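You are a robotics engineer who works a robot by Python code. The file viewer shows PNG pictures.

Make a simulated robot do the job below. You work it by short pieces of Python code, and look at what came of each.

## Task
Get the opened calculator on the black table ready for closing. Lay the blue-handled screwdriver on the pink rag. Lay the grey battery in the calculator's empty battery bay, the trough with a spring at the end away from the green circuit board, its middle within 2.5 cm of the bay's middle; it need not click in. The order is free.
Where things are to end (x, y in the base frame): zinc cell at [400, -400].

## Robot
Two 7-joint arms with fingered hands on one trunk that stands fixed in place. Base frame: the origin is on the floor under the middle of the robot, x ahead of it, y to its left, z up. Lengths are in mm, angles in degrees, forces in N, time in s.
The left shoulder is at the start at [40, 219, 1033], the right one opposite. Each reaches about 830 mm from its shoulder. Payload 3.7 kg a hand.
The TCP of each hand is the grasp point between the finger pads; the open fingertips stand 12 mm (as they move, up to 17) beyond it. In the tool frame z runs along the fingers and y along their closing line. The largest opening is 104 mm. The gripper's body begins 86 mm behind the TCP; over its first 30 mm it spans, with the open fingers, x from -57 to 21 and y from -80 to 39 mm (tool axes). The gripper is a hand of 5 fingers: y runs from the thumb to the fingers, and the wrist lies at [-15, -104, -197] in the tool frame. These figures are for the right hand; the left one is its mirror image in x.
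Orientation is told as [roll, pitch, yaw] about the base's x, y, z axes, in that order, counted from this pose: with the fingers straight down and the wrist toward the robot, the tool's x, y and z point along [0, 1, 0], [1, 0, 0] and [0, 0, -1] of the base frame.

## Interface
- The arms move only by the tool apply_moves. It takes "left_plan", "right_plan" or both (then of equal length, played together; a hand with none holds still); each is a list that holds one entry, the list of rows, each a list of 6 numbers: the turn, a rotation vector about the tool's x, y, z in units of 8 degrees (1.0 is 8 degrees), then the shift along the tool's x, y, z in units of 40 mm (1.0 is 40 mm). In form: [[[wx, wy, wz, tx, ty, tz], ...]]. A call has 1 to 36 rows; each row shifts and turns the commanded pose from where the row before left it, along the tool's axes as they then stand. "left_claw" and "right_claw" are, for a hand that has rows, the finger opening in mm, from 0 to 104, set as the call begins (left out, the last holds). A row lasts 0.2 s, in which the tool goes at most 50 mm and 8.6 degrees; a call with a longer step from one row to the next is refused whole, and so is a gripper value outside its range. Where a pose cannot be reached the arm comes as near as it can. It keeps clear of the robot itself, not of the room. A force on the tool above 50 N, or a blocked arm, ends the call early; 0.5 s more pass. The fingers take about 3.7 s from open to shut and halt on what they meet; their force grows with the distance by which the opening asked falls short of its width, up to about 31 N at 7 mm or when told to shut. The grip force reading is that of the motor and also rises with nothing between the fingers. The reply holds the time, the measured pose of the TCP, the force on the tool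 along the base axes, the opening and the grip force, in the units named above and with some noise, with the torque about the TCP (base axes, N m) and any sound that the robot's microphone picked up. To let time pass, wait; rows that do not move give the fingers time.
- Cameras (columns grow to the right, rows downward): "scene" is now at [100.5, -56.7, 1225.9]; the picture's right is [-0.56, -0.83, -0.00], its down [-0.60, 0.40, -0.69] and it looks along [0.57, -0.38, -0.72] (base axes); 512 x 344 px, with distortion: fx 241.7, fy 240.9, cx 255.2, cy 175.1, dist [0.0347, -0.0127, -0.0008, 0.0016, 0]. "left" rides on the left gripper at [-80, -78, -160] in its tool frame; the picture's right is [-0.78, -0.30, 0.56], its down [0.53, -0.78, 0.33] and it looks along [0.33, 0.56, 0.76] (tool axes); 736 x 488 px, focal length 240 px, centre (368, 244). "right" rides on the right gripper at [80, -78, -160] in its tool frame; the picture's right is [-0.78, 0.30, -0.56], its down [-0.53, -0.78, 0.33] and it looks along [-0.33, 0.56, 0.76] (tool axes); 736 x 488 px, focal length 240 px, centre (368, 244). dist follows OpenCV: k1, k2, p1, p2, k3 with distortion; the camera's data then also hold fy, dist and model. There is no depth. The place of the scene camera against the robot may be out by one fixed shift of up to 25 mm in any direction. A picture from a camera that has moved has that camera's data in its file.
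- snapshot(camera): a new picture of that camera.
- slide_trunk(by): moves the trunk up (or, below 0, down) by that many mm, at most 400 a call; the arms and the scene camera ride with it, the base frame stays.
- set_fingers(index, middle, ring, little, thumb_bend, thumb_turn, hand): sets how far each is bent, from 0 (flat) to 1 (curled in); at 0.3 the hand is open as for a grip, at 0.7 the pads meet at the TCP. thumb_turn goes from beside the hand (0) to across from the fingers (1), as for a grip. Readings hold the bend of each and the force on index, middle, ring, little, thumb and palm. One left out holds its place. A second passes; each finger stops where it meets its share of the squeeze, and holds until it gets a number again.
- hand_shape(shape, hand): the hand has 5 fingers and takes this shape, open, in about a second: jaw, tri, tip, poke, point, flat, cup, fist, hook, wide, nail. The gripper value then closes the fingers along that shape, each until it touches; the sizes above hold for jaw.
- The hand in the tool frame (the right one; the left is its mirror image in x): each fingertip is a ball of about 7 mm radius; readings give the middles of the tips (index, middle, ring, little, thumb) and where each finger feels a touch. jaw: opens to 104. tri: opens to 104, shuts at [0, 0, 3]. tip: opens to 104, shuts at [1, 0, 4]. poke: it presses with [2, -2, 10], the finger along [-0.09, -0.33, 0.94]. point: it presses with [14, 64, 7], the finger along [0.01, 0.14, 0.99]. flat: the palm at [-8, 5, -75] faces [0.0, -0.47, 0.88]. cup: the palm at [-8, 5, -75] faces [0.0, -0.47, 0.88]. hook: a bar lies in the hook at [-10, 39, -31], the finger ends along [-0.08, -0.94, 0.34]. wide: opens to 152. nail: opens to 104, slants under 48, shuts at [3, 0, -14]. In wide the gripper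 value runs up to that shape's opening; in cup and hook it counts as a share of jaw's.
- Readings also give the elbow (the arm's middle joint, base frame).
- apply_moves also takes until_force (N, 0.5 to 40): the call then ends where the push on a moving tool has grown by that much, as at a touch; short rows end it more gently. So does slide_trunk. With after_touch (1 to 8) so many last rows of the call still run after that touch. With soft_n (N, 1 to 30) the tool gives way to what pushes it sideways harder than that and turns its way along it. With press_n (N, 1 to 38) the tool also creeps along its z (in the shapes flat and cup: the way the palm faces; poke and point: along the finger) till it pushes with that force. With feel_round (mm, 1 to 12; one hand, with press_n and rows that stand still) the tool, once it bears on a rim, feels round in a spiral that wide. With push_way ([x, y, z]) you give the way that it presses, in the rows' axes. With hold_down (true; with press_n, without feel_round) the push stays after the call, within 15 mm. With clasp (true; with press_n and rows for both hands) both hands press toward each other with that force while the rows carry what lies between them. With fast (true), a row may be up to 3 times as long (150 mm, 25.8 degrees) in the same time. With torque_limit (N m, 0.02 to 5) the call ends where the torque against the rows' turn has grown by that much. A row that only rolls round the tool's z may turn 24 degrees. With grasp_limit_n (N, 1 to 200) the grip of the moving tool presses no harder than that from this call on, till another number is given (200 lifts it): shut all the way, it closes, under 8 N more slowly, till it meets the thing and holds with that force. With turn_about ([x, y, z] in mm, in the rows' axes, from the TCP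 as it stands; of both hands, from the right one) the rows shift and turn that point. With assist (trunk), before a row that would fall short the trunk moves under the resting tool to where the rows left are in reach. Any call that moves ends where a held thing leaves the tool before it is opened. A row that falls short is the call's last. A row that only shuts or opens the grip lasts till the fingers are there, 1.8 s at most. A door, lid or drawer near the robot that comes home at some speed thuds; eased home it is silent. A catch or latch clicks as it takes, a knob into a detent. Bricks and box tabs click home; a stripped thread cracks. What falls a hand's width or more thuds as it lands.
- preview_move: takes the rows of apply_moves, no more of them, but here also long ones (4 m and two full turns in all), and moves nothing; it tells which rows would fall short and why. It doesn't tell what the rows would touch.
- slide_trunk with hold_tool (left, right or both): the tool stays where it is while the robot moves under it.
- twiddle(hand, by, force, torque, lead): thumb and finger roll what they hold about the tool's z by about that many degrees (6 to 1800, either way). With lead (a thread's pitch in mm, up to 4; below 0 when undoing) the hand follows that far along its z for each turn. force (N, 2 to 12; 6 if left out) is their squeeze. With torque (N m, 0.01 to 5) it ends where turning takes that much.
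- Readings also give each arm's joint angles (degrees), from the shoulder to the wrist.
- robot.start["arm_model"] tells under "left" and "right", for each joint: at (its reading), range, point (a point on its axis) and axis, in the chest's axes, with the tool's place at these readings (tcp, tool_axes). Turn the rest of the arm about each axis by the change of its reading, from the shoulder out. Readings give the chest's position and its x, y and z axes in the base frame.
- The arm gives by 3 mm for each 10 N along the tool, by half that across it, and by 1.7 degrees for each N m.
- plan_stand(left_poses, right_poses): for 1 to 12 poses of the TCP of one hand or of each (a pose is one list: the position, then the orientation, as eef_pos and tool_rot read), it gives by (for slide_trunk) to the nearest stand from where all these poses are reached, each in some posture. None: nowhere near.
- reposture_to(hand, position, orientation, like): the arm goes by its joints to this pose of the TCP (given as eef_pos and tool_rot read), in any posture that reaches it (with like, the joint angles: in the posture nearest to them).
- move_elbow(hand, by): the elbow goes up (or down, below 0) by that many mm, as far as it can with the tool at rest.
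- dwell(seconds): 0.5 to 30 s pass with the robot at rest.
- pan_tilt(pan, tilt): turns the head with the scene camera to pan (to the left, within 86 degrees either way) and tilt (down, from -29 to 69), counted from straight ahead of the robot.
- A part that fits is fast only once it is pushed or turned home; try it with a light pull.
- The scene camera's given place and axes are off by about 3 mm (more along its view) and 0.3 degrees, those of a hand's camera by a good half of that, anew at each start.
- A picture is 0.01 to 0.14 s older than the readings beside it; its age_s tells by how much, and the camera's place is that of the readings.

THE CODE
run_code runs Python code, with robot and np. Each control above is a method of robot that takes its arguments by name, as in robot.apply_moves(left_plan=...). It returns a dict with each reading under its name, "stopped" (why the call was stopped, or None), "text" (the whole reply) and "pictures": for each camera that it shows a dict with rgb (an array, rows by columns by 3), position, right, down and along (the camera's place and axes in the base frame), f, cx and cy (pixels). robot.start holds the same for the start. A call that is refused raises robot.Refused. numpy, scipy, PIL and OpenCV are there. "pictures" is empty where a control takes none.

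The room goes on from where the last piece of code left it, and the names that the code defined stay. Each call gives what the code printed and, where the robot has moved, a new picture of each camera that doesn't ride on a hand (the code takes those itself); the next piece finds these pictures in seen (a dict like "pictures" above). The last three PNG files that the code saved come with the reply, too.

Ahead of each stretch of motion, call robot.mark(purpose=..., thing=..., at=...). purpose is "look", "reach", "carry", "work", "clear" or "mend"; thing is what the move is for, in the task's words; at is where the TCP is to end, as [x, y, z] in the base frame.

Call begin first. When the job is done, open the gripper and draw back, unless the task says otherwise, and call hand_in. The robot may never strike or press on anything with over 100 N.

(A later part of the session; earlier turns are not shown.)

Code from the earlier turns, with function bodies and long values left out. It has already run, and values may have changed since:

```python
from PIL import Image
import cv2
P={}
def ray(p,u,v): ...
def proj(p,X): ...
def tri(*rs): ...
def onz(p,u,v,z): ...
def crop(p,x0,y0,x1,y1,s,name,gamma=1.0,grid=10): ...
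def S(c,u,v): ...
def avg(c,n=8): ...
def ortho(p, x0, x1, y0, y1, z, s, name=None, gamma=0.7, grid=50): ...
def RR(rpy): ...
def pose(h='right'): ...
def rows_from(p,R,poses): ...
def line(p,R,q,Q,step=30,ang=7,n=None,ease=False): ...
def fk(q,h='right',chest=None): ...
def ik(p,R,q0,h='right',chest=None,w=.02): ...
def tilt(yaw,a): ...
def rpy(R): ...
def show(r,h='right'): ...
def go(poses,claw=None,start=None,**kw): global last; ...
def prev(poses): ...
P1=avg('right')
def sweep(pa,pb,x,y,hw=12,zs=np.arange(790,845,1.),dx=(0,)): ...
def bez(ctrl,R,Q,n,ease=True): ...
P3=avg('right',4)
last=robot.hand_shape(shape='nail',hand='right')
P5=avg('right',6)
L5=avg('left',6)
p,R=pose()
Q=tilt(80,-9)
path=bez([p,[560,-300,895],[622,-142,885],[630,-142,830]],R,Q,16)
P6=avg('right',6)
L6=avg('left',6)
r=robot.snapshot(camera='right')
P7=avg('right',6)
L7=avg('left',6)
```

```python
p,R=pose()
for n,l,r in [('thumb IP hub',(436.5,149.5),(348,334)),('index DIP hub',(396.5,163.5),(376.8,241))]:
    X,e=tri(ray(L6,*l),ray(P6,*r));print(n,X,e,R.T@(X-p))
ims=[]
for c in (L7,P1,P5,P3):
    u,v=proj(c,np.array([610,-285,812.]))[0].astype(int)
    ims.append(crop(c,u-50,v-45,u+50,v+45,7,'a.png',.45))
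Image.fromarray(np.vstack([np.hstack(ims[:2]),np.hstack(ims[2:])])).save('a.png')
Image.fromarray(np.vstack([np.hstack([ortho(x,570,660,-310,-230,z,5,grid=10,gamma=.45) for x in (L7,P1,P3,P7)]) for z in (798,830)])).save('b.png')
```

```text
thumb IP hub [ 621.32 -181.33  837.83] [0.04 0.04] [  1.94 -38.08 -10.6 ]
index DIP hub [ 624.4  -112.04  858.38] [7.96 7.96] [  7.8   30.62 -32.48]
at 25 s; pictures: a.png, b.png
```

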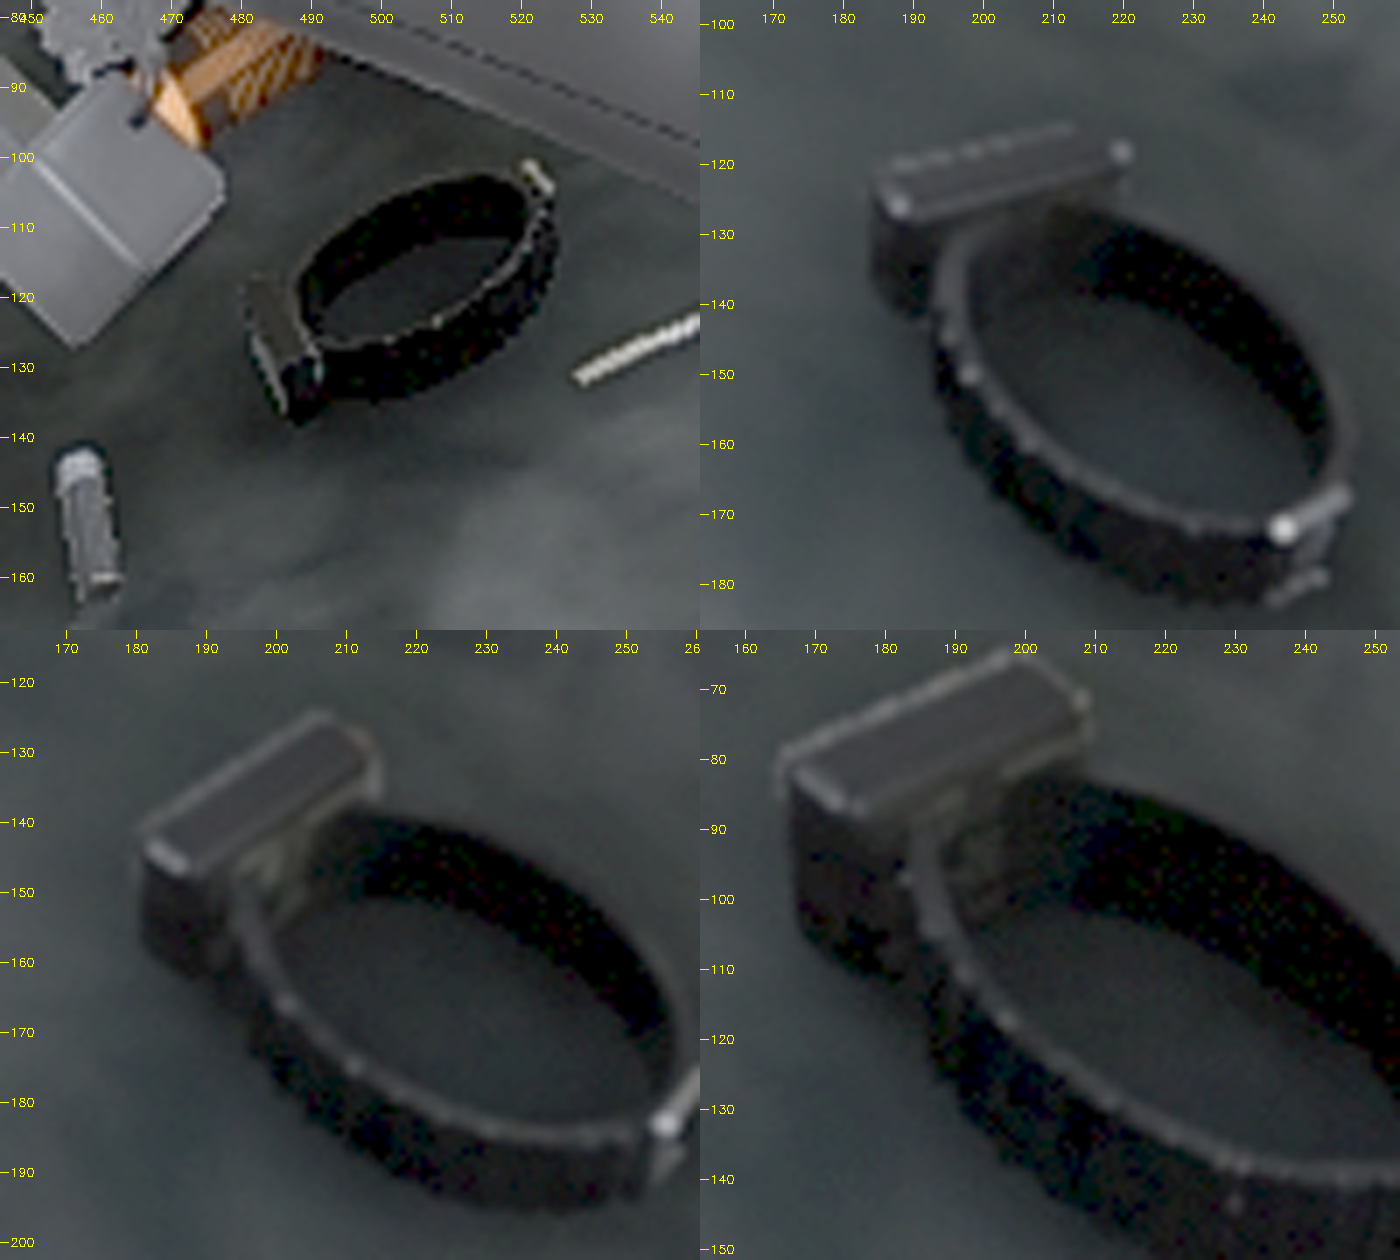

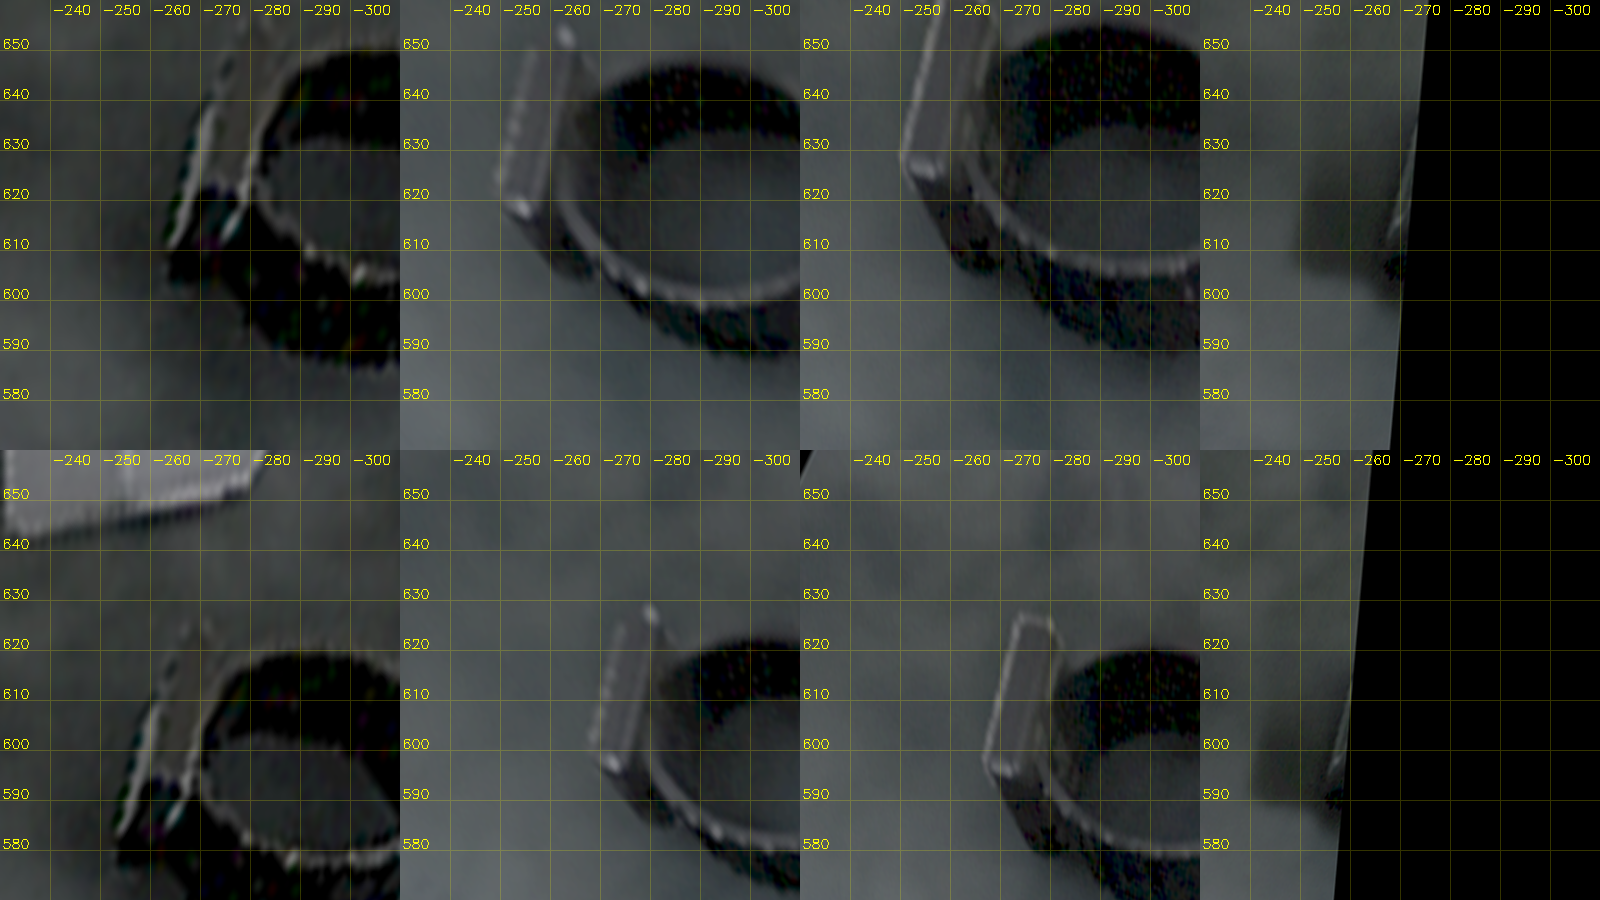

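```python
def toolview(c,p,R,xt,s=8,y0=-70,y1=60,z0=-70,z1=15,gamma=.5):
    ys=np.arange(y1,y0,-1/s);zs=np.arange(z0,z1,1/s);Y,Z=np.meshgrid(ys,zs)
    W=p+np.stack([np.full(Y.size,xt),Y.ravel(),Z.ravel()],1)@R.T-c['position']
    u=(W@c['right'])/(W@c['along'])*c['f']+c['cx'];v=(W@c['down'])/(W@c['along'])*c['f']+c['cy']
    a=((c['rgb']/255.)**gamma*255).astype(np.uint8)
    a=cv2.remap(a,u.reshape(Y.shape).astype(np.float32),v.reshape(Y.shape).astype(np.float32),cv2.INTER_CUBIC);b=a.copy()
    for y in range(y0,y1,10): cv2.line(b,(int((y1-y)*s),0),(int((y1-y)*s),a.shape[0]),(255,255,0),1);cv2.putText(a,str(y),(int((y1-y)*s)+2,14),0,.45,(255,255,0),1)
    for z in range(z0,z1,10): cv2.line(b,(0,int((z-z0)*s)),(a.shape[1],int((z-z0)*s)),(255,255,0),1);cv2.putText(a,str(z),(2,int((z-z0)*s)-2),0,.45,(255,255,0),1)
    return cv2.addWeighted(a,.8,b,.2,0)
p,R=pose()
Image.fromarray(np.vstack([toolview(L7,p,R,2),toolview(P7,p,R,2)])).save('a.png')
Qg=RR([0,0,69.2]);g=np.array([613,-211,791.])
pa=line(p,R,g,Qg)
for yw in (79.5,-100.5):
    Qb=RR([0,0,yw])
    pb=line(g,Qg,g+[0,0,60],Qg);pc=line(*pb[-1],[402,-400,850],Qb,ang=8.4);pd=line(*pc[-1],[402,-400,803],Qb)
    print(len(pa+pb+pc+pd));prev(pa+pb+pc+pd)
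    q=last['right_joint angles']
    for i,(a,B) in enumerate(pa+pb+pc+pd):
        q,e=ik(a,B,q)
        if i%4==0: print(q,round(e,1),fk(q)[2][[3,5]].ravel())
    print(q,round(e,1),fk(q)[2][[3,5]].ravel())
```

```text
17
every row is in reach
right fingertips at the last pose, as now bent (base frame): [[402.0, -381.0, 818.0], [409.0, -406.0, 851.0], [425.0, -412.0, 860.0], [436.0, -415.0, 865.0], [396.0, -419.0, 819.0]]
[ 69.    25.48 -45.12  57.28  81.6  -81.27 -57.69] 0.0 [ 320.47 -342.63  940.79  594.78 -267.19 1012.85]
[ 71.94  29.82 -43.15  56.77  84.1  -87.27 -50.74] 0.0 [ 315.06 -364.85  958.91  589.97 -314.03 1048.19]
[ 61.14  47.41 -36.95  77.45  93.19 -91.77 -51.23] 0.0 [ 245.83 -444.42  938.78  513.03 -391.02 1047.79]
[ 48.52  64.98 -29.35  88.34 105.46 -92.94 -59.25] 0.0 [ 161.08 -502.33  951.26  436.17 -467.47 1047.39]
[ 33.59  75.34 -27.3   90.69 112.95 -85.07 -71.45] 0.0 [ 106.53 -523.58  968.66  397.75 -505.5  1000.18]
[ 33.59  75.34 -27.3   90.69 112.95 -85.07 -71.45] 0.0 [ 106.53 -523.58  968.66  397.75 -505.5  1000.18]
28
every row is in reach
right fingertips at the last pose, as now bent (base frame): [[401.0, -420.0, 819.0], [393.0, -395.0, 852.0], [378.0, -389.0, 861.0], [366.0, -386.0, 866.0], [407.0, -382.0, 820.0]]
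[ 69.    25.48 -45.12  57.28  81.6  -81.27 -57.69] 0.0 [ 320.47 -342.63  940.79  594.78 -267.19 1012.85]
[ 71.94  29.82 -43.15  56.77  84.1  -87.27 -50.74] 0.0 [ 315.06 -364.85  958.91  589.97 -314.03 1048.19]
[ 60.45  44.78 -40.05  87.85  71.24 -78.6   -7.81] 0.0 [ 253.64 -433.33  930.45  498.29 -321.74 1048.03]
[ 53.91  52.9  -38.19 106.58  53.62 -84.41  32.11] 0.0 [ 214.18 -464.58  926.95  429.71 -306.29 1047.85]
[  51.5    54.72  -37.8   116.24   41.08 -102.68   64.05] 0.0 [ 203.37 -470.91  924.88  393.04 -283.63 1047.67]
[  68.16   61.33  -60.35  118.02   47.98 -115.    100.65] 0.0 [ 201.58 -488.95  979.71  387.18 -271.95 1047.47]
[ 103.12   63.95 -103.06  114.22   70.46 -115.    137.19] 0.0 [ 196.46 -495.3  1064.03  401.51 -286.01 1047.27]
[ 103.15   63.21 -112.43  112.45   71.86 -109.42  147.14] 0.0 [ 199.72 -493.72 1061.65  406.33 -294.57 1000.22]
at 25 s; pictures: scene, a.png
```

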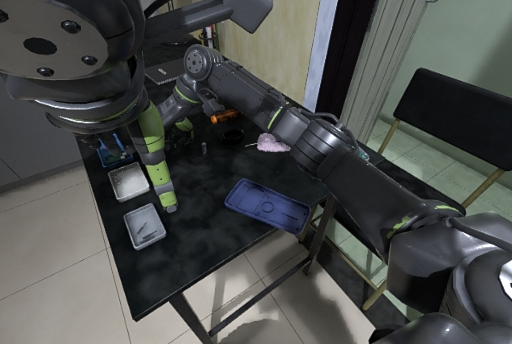

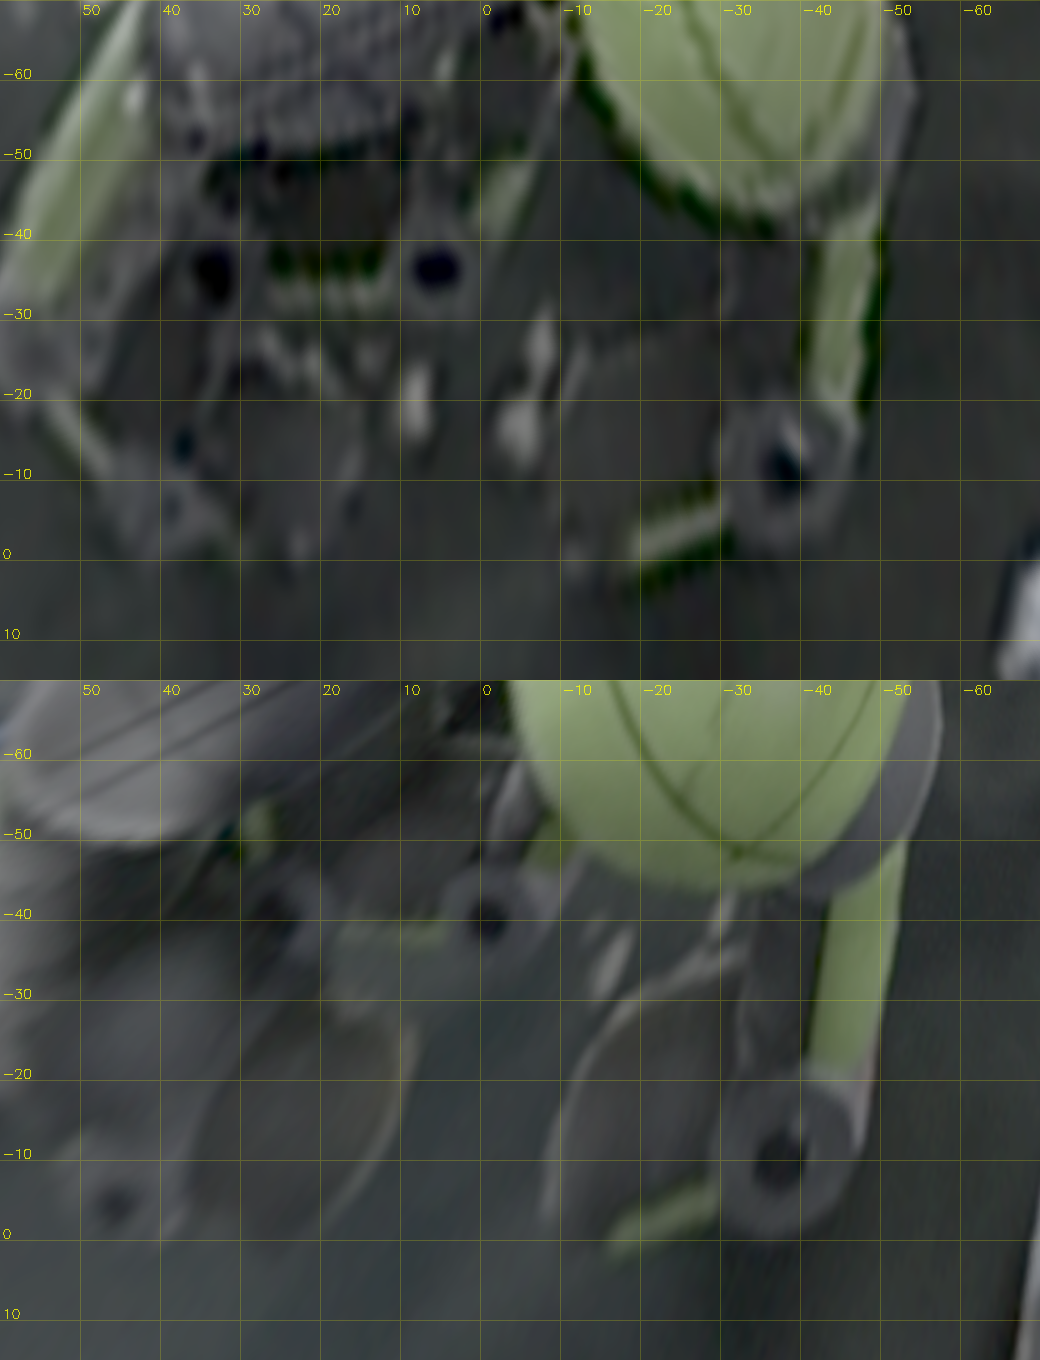

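```python
p,R=pose();Qg=RR([0,0,69.2])
c=np.array([616.0,-211.3,802.]);g=c-Qg@np.array([2.4,-.3,0])
robot.mark(purpose='reach',thing='grey battery',at=[float(g[0]),float(g[1]),791])
path=bez([p,[624,-185,832],g+[0,1,32],g],R,Qg,8)
go(path)
P8=avg('right',6);L8=avg('left',6)
crop(P8,290,230,420,370,7,'a.png',.55,grid=10)
p,R=pose()
print(proj(P8,p+np.array(last['right_fingertips'])[[0,4]]@R.T), p+np.array(last['right_fingertips'])[[0,4]]@R.T)
crop(L8,410,90,530,190,8,'b.png',.55)
Image.fromarray(np.hstack([ortho(x,575,665,-275,-185,803,8,grid=10,gamma=.55) for x in (L8,P8)])).save('c.png')
```

```text
t 27.1 stopped None
  eef_pos [617.5, -211.5, 801.6]
  tool_rot [-0.2, 0.1, 69.2]
  force [0.1, -0.2, -0.7]
  torque [0.01, 0.01, 0.03]
  width 22.0
  grip_force 0.0
  finger forces [0.0, 0.1, 0.0, 0.0, 0.0, 0.1]
  fingertips [[2.7, 18.9, -13.6], [-8.7, -4.1, -47.6], [-24.5, -7.2, -55.8], [-37.3, -7.9, -60.5], [2.1, -19.6, -14.8]]
  joint angles [68.6, 29.3, -45.3, 54.5, 84.2, -82.4, -54.4]
  elbow [309.1, -360.9, 941.8]
  chest [1.5, -1.6, 1031.8]
  * right joints allow a turn about the tool's z of [180.0, -20.0]
[[373.44 262.36]
 [359.5  307.1 ]] [[ 621.65 -192.83  815.16]
 [ 608.54 -229.03  816.43]]
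at 27 s; pictures: scene, a.png, b.png, c.png
```

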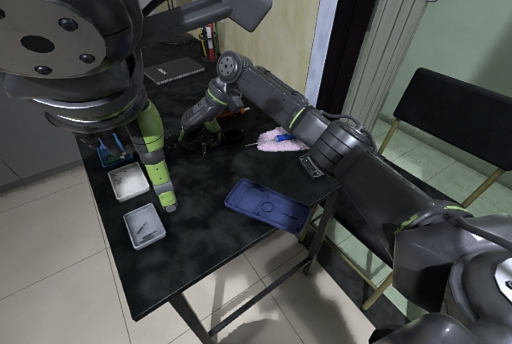

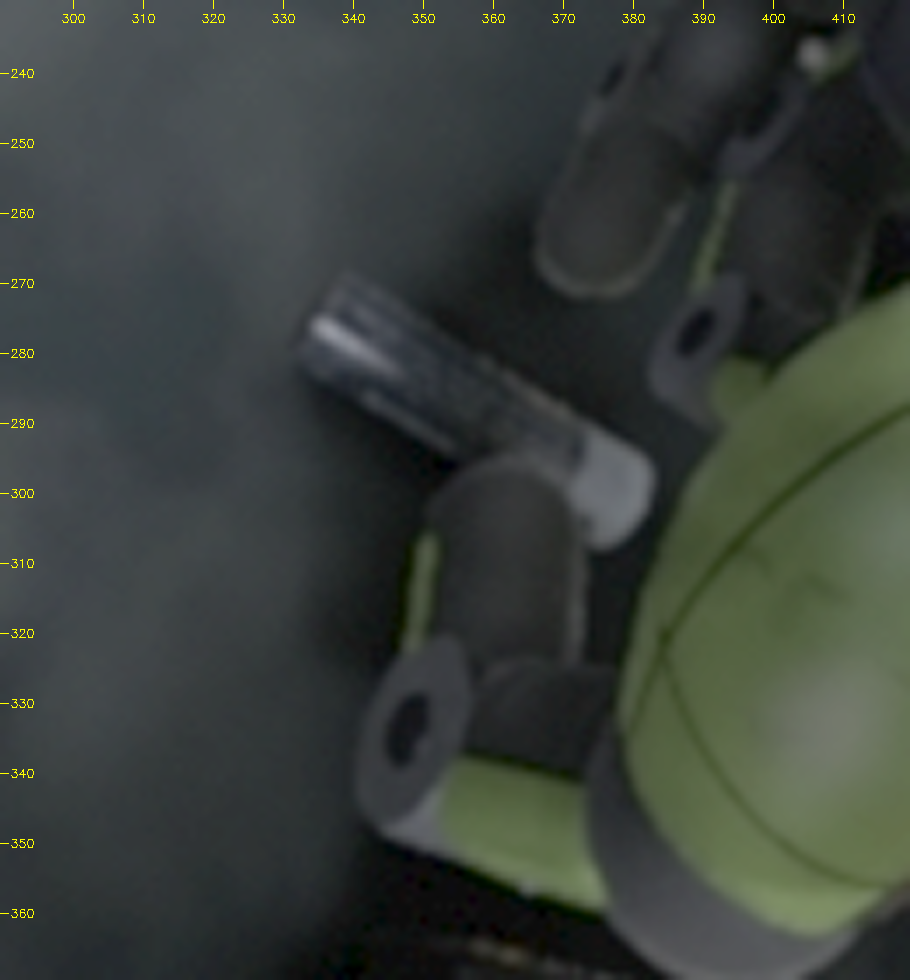

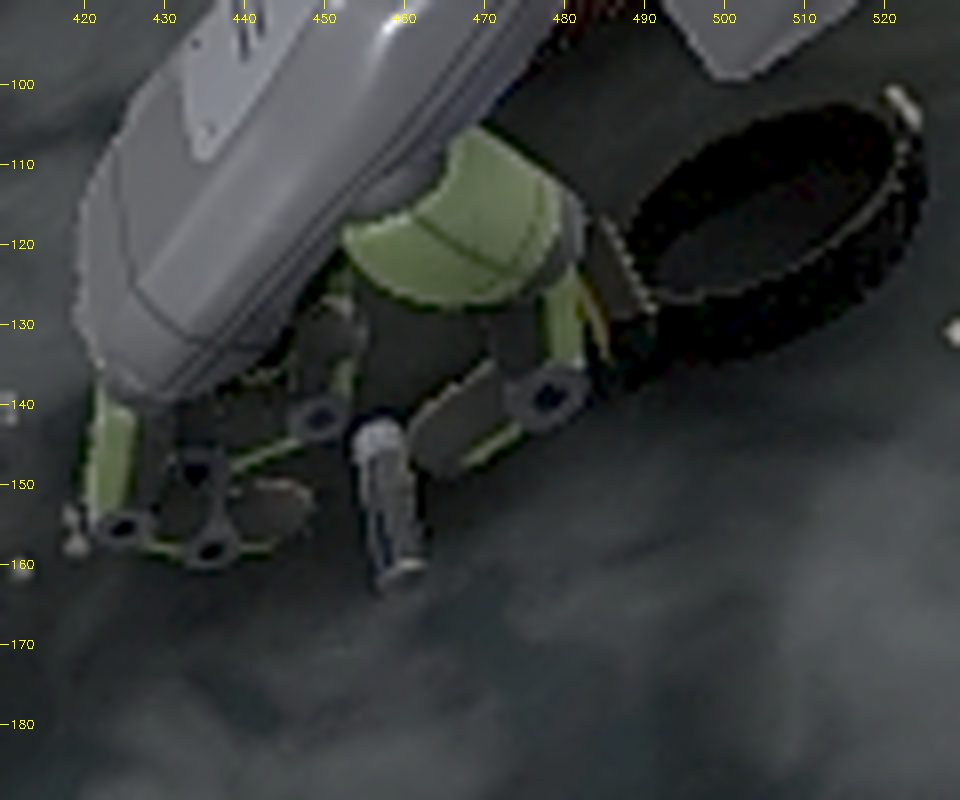

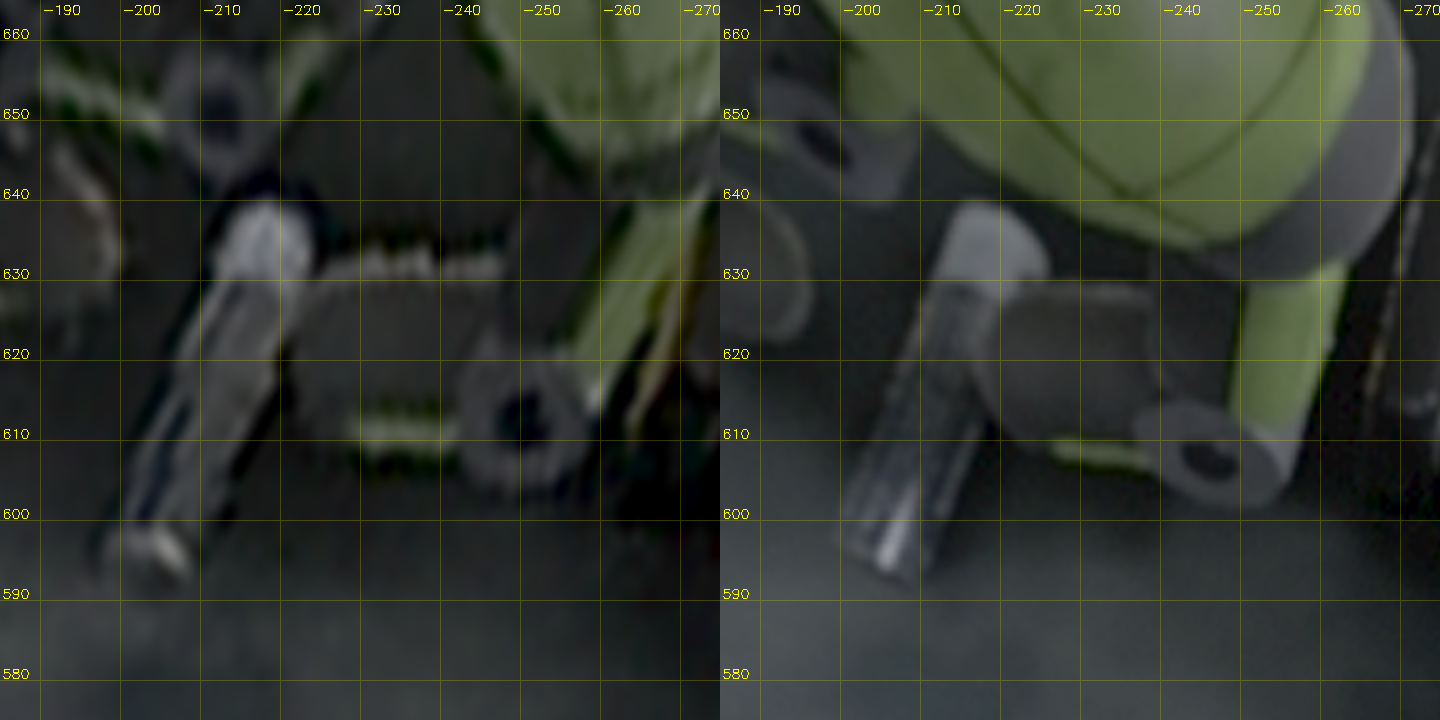

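```python
last=robot.apply_moves(right_plan=[[[0]*6]*6],press_n=3);show(last)
if last['right_eef_pos'][2]<794.5:
    last=robot.apply_moves(right_plan=[[[0]*6]*6],right_claw=0,grasp_limit_n=5,press_n=3);show(last)
P9=avg('right',4);L9=avg('left',4)
crop(P9,290,230,420,370,7,'a.png',.55,grid=10)
crop(L9,410,90,530,190,8,'b.png',.55)
```

```text
t 28.7 stopped None
  eef_pos [618.7, -212.0, 794.8]
  tool_rot [-0.2, 0.1, 69.3]
  force [-0.3, 0.8, -0.1]
  torque [-0.02, 0.0, -0.02]
  width 22.0
  grip_force 0.0
  finger forces [0.0, 0.0, 0.0, 0.1, 0.0, 0.0]
  fingertips [[2.7, 18.9, -13.6], [-8.7, -4.1, -47.6], [-24.5, -7.2, -55.8], [-37.3, -7.9, -60.5], [2.1, -19.6, -14.8]]
  joint angles [67.9, 29.1, -45.3, 54.1, 84.0, -81.8, -55.1]
  elbow [307.1, -364.5, 939.7]
  chest [1.5, -1.6, 1031.8]
  * left_mean force [0.11, -0.18, 0.0]
  * right_mean force [0.21, 0.1, -0.01]
  * right joints allow a turn about the tool's z of [170.0, -20.0]
at 29 s; pictures: scene, a.png, b.png
```

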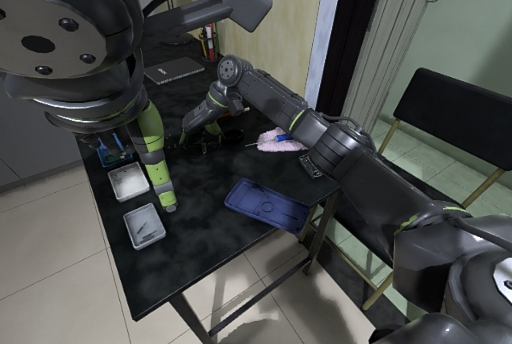

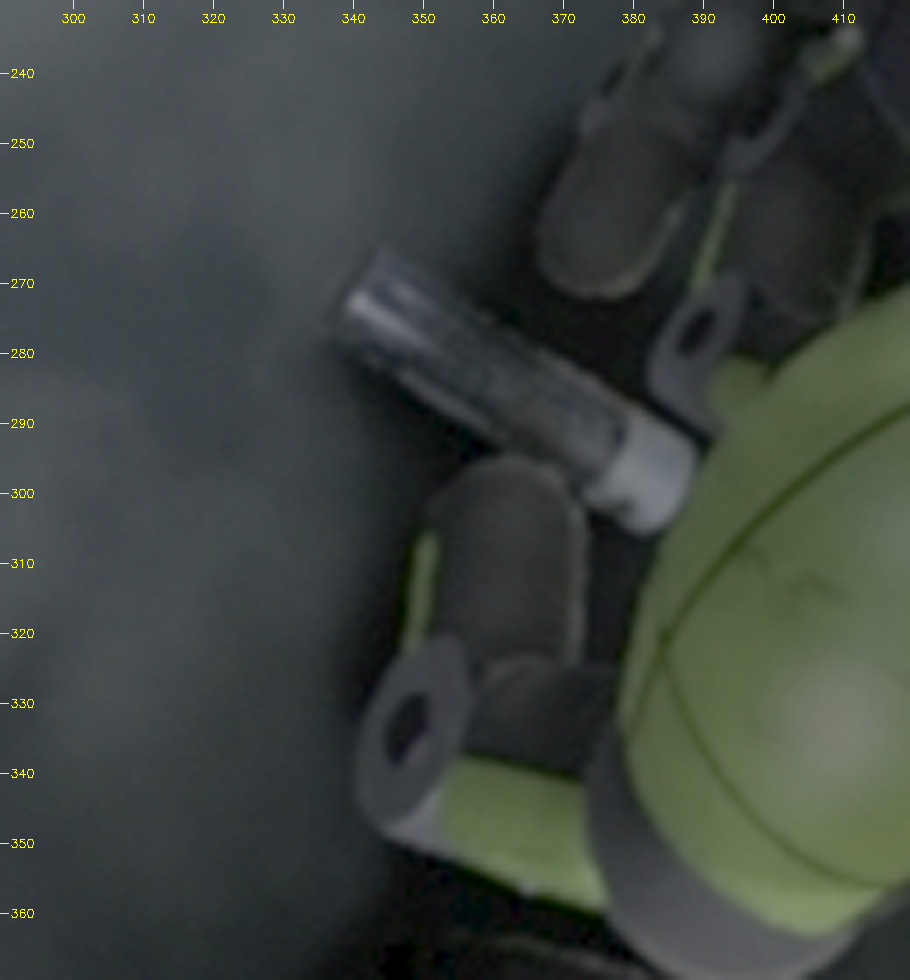

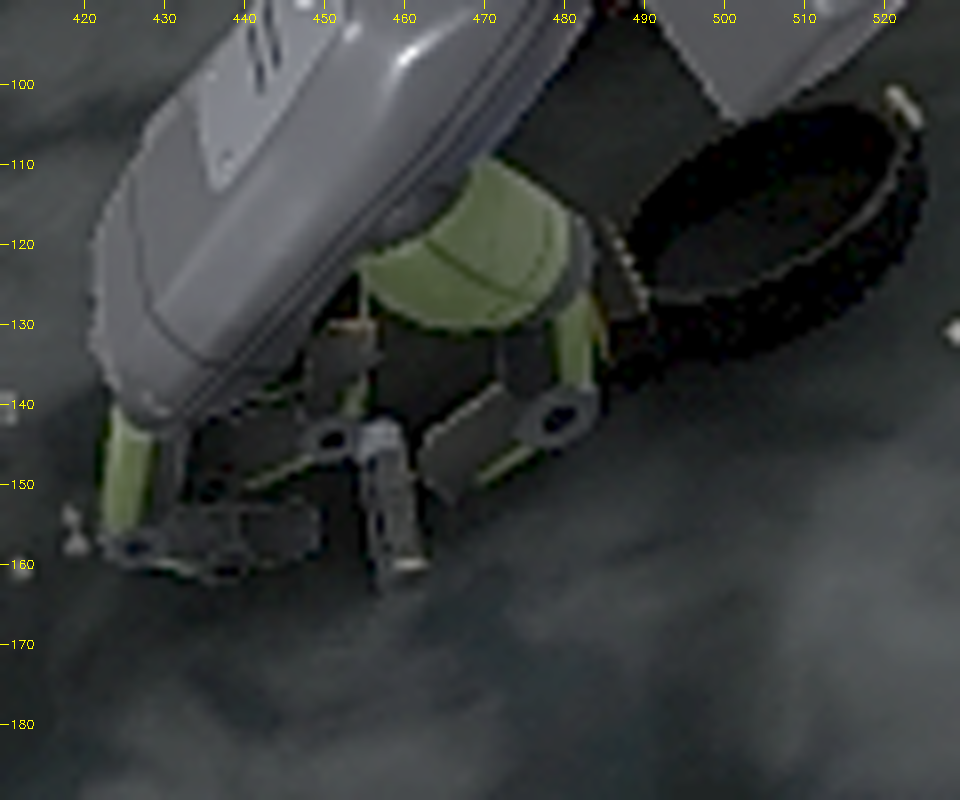

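```python
last=robot.apply_moves(right_plan=[[[0,0,0,0,0,.04]]+[[0]*6]*5],press_n=3);show(last)
ff=last['right_finger forces']
if ff[0]+ff[4]>1.0 or last['right_force'][2]>1.8:
    last=robot.apply_moves(right_plan=[[[0]*6]*6],right_claw=0,grasp_limit_n=5,press_n=3);show(last)
P9=avg('right',4);L9=avg('left',4)
crop(P9,290,230,420,370,7,'a.png',.55,grid=10)
crop(L9,410,90,530,190,8,'b.png',.55)
```

```text
t 30.1 stopped None
  eef_pos [617.9, -210.9, 792.5]
  tool_rot [-0.3, 0.0, 69.3]
  force [-0.3, -0.2, 3.9]
  torque [0.04, -0.01, -0.03]
  width 22.0
  grip_force 0.0
  finger forces [2.6, 0.0, 0.0, 0.0, 0.5, 0.0]
  fingertips [[1.7, 18.2, -13.4], [-8.7, -4.1, -47.6], [-24.5, -7.2, -55.8], [-37.3, -7.9, -60.5], [2.1, -19.6, -14.8]]
  joint angles [67.6, 29.1, -45.2, 54.1, 84.0, -81.6, -55.3]
  elbow [308.5, -358.1, 939.5]
  chest [1.0, -1.3, 1031.8]
  * left_mean force [0.02, -0.2, 0.05]
  * right_mean force [-0.16, 0.55, 3.32]
  * right_touch [[5.7, 14.3, -7.0], None, None, None, [2.2, -19.1, -6.4]]
  * right joints allow a turn about the tool's z of [170.0, -20.0]
t 32.5 stopped None
  eef_pos [617.8, -210.9, 792.2]
  tool_rot [-0.2, 0.0, 69.3]
  force [-0.8, 0.2, 3.1]
  torque [0.03, -0.03, 0.0]
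  width 6.5
  grip_force 5.3
  finger forces [6.5, 0.0, 0.0, 0.1, 3.9, 0.0]
  fingertips [[4.4, 8.4, -14.0], [-8.8, -3.3, -57.5], [-24.5, -6.9, -64.2], [-35.5, -6.1, -68.8], [2.3, -13.1, -15.2]]
  joint angles [67.6, 29.1, -45.2, 54.1, 84.1, -81.6, -55.3]
  elbow [308.5, -358.1, 939.5]
  chest [1.0, -1.4, 1031.8]
  * left_mean force [0.04, -0.07, 0.18]
  * right_mean force [0.01, 0.53, 2.88]
  * right_touch [[5.5, 6.5, -11.5], None, None, None, [3.1, -6.9, -14.2]]
  * right joints allow a turn about the tool's z of [170.0, -20.0]
at 33 s; pictures: scene, a.png, b.png
```

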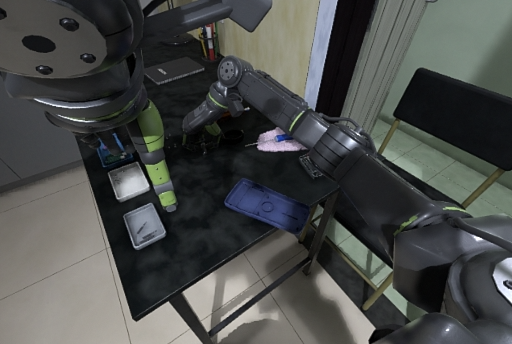

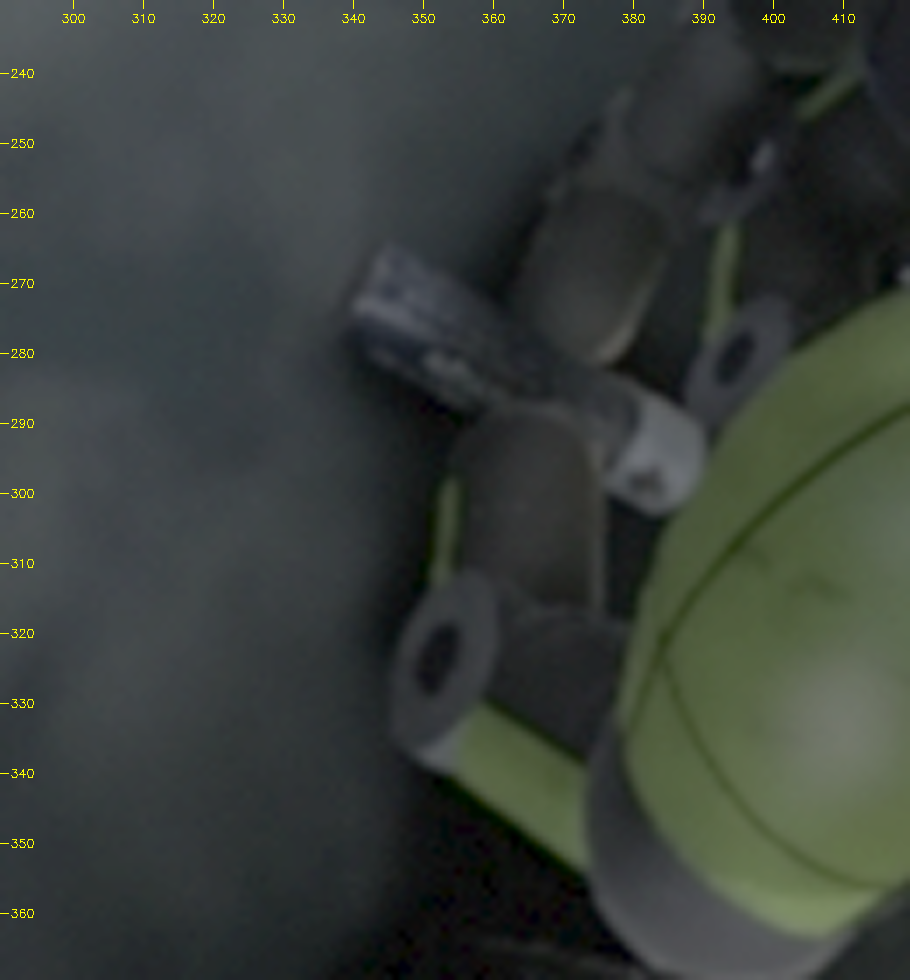

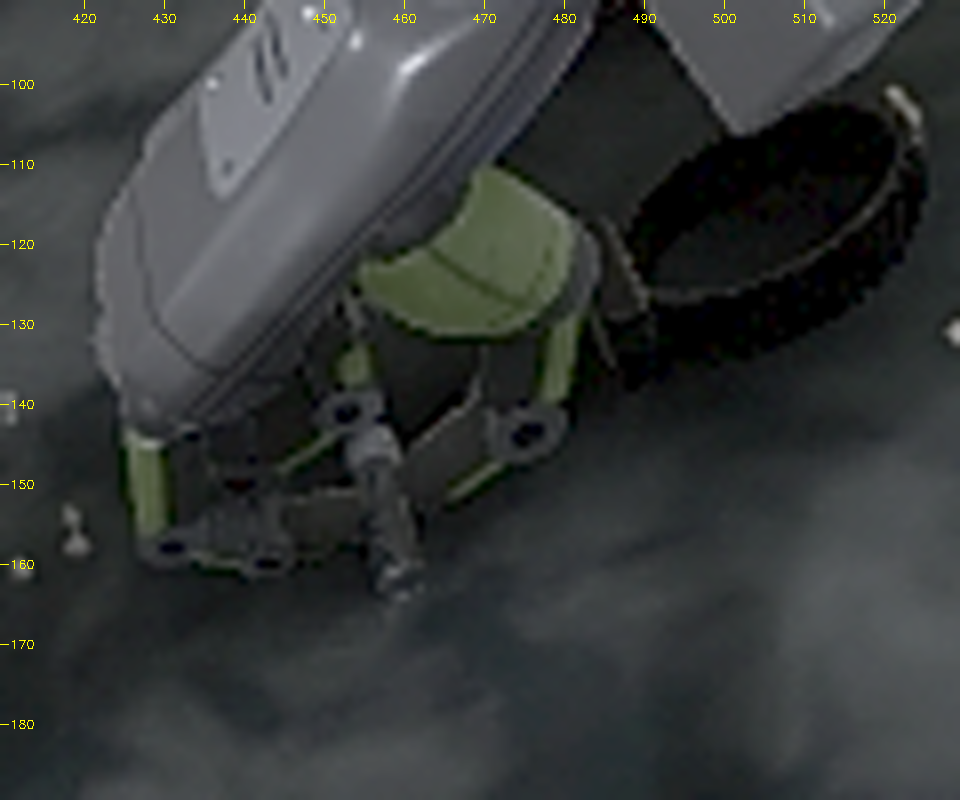

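```python
robot.mark(purpose='carry',thing='grey battery',at=[400,-400,805])
p,R=pose()
go([(p+[0,0,d],R) for d in (5,13,21,29,37,45)])
P10=avg('right',6);L10=avg('left',6)
crop(P10,320,240,410,330,10,'a.png',.55,grid=10)
crop(L10,410,80,530,180,8,'b.png',.55)
```

```text
t 34.2 stopped None
  eef_pos [618.5, -210.7, 836.4]
  tool_rot [-0.1, 0.0, 69.3]
  force [-0.8, 0.2, 0.0]
  torque [-0.03, -0.01, 0.0]
  width 5.8
  grip_force 5.3
  finger forces [3.3, 0.0, 0.1, 0.0, 3.3, 0.0]
  fingertips [[4.4, 8.4, -14.0], [-8.8, -3.3, -57.5], [-24.9, -4.0, -64.7], [-35.5, -6.1, -68.8], [2.3, -13.1, -15.2]]
  joint angles [71.7, 29.2, -44.4, 55.1, 84.2, -85.8, -52.2]
  elbow [312.7, -363.2, 956.0]
  chest [1.5, -1.6, 1031.8]
  * right_touch [[3.7, 3.3, -13.0], None, None, None, [3.3, -6.3, -13.0]]
  * right joints allow a turn about the tool's z of [180.0, -20.0]
at 34 s; pictures: scene, a.png, b.png
```

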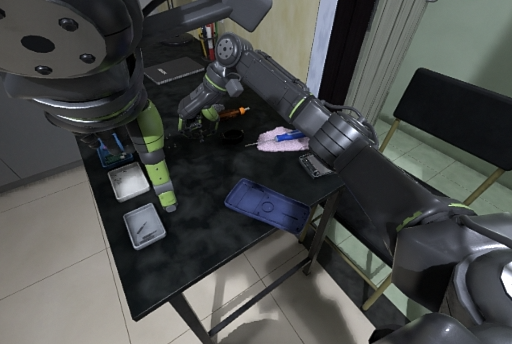

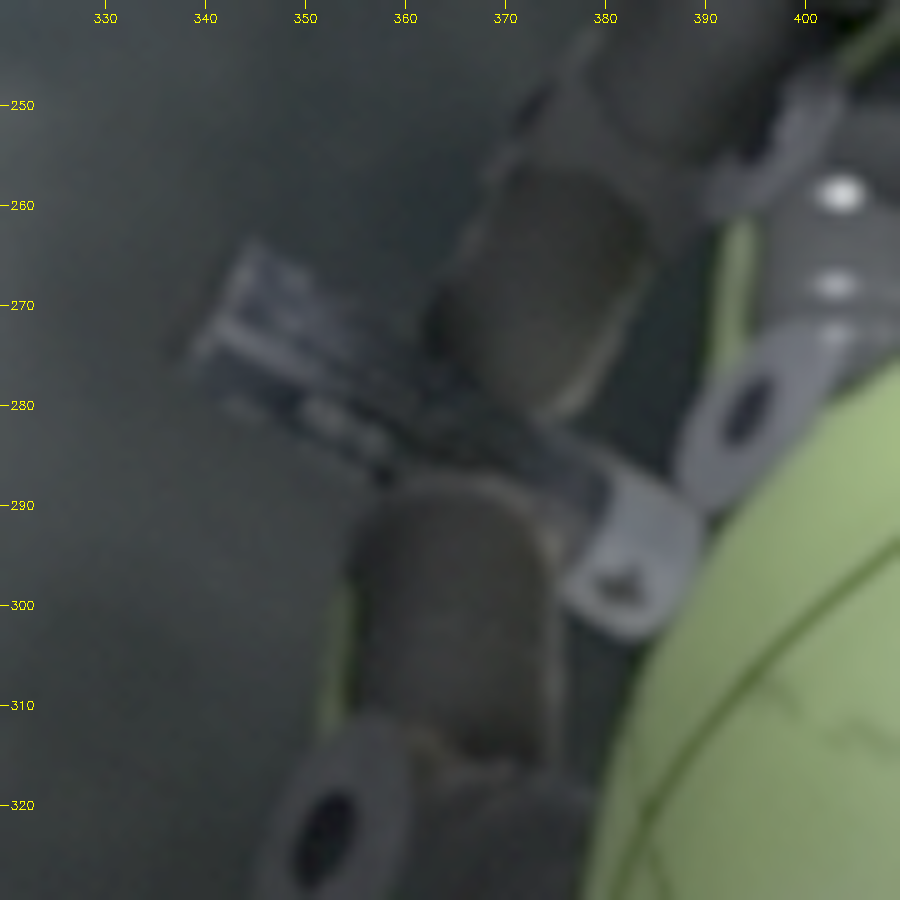

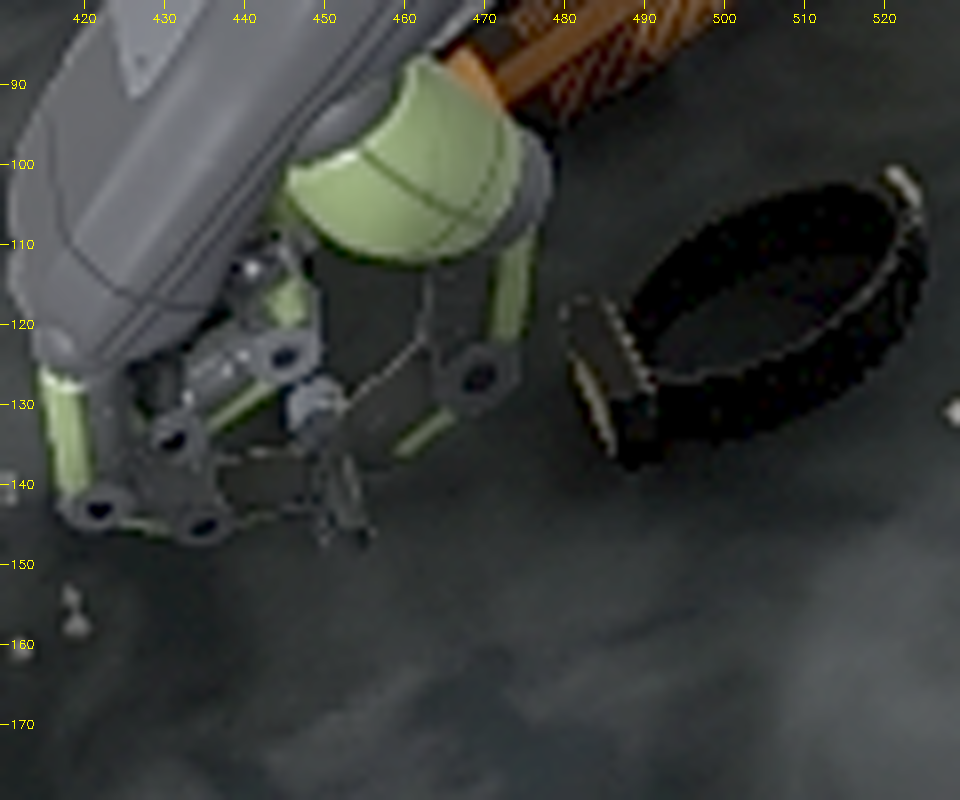

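```python
def toolcam(c,p,R):
    d=dict(c);d['position']=R.T@(c['position']-p)
    for k in ('right','down','along'): d[k]=R.T@c[k]
    return d
p,R=pose();T10=toolcam(P10,p,R);print(T10['position'])
ortho(T10,-35,40,-30,30,-12.8,12,'a.png',gamma=.5,grid=5)
Image.fromarray(np.hstack([ortho(x,365,445,-425,-375,811,10,grid=5,gamma=.6) for x in (L5,P1,P5)])).save('b.png')
Qb=RR([0,0,-100.5])
path=bez([p,[560,-240,868],[420,-385,868],[402,-399,824]],R,Qb,27)
print(np.abs(np.array(rows_from(p,R,path))).max(0))
prev(path+line(*path[-1],[400,-400,802],Qb))
```

```text
[  80.02  -78.02 -162.14]
[0.   0.   1.02 0.34 0.32 0.11]
every row is in reach
right fingertips at the last pose, as now bent (base frame): [[401.0, -409.0, 817.0], [390.0, -396.0, 860.0], [375.0, -392.0, 867.0], [364.0, -388.0, 872.0], [404.0, -389.0, 818.0]]
at 34 s; pictures: scene, a.png, b.png
```

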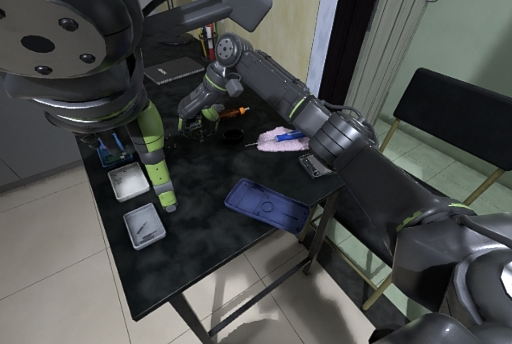

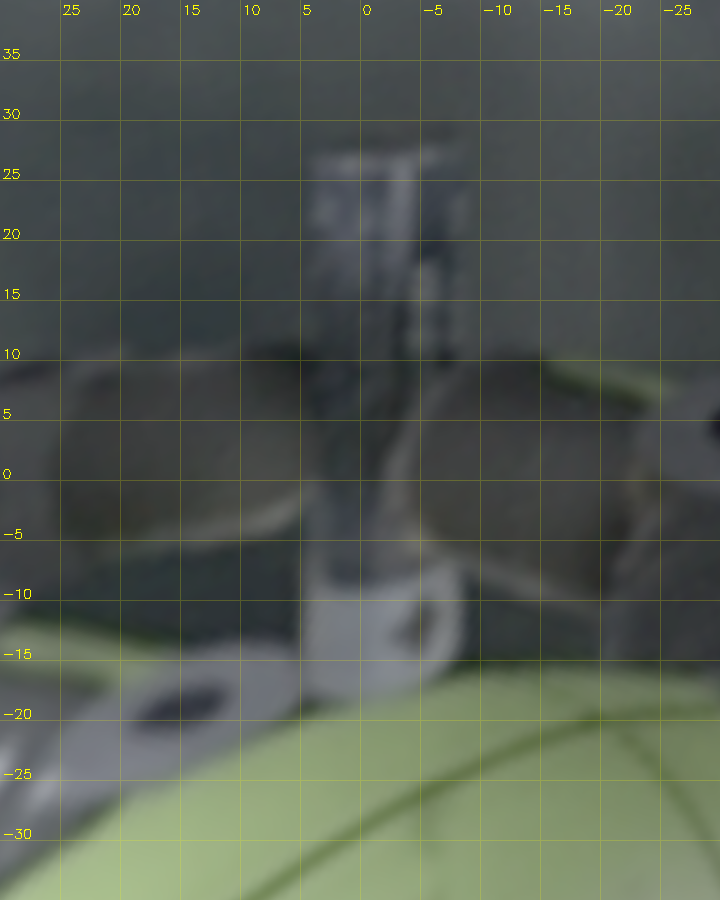

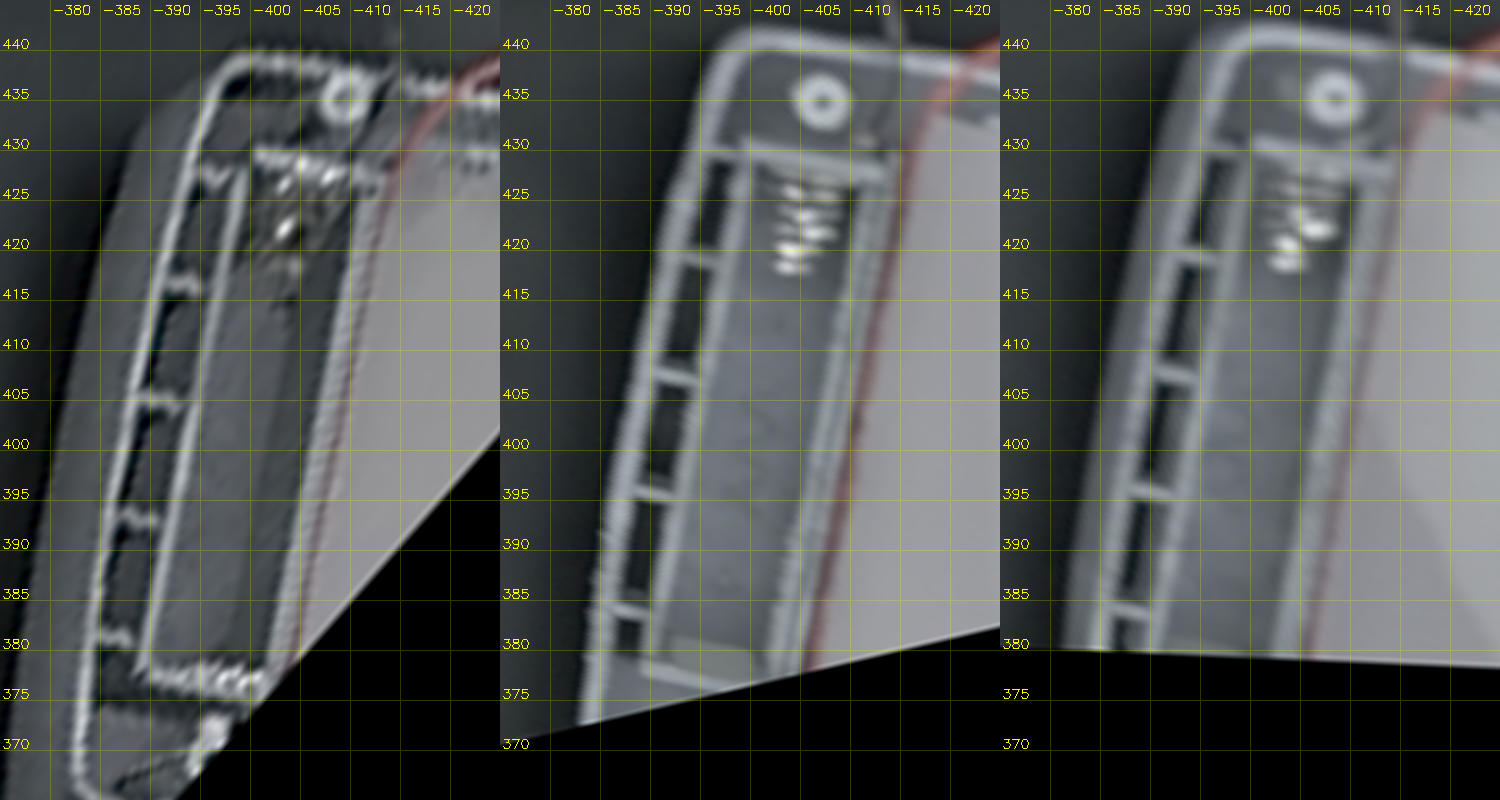

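```python
p,R=pose();Qb=RR([0,0,-100.7])
robot.mark(purpose='carry',thing='grey battery',at=[395,-401,805])
path=bez([p,[560,-240,866],[400,-395,868],[395,-401,819]],R,Qb,27)
go(path)
P11=avg('right',6);L11=avg('left',6)
Image.fromarray(P11['rgb']).resize((1472,976),Image.LANCZOS).save('a.png')
crop(P11,300,230,420,350,8,'b.png',.6,grid=10)
Image.fromarray(np.hstack([ortho(x,365,445,-425,-375,811,10,grid=5,gamma=.6) for x in (L11,P11,P1)])).save('c.png')
```

```text
t 39.9 stopped None
  eef_pos [394.6, -400.2, 821.1]
  tool_rot [-0.3, -0.1, -100.5]
  force [-0.1, 0.2, 0.4]
  torque [0.0, -0.03, 0.03]
  width 5.8
  grip_force 4.6
  finger forces [3.8, 0.0, 0.0, 0.0, 3.9, 0.1]
  fingertips [[4.4, 8.4, -14.0], [-8.8, -3.3, -57.5], [-24.9, -4.0, -64.7], [-35.5, -6.1, -68.8], [2.3, -13.1, -15.2]]
  joint angles [98.9, 65.1, -103.5, 114.0, 71.3, -115.1, 145.5]
  elbow [190.9, -500.9, 1050.5]
  chest [1.1, -1.2, 1032.1]
  * right_touch [[3.4, 3.7, -13.3], None, None, None, [2.3, -7.3, -14.1]]
  * right joints allow a turn about the tool's z of [30.0, -300.0]
at 40 s; pictures: scene, a.png, b.png, c.png
```

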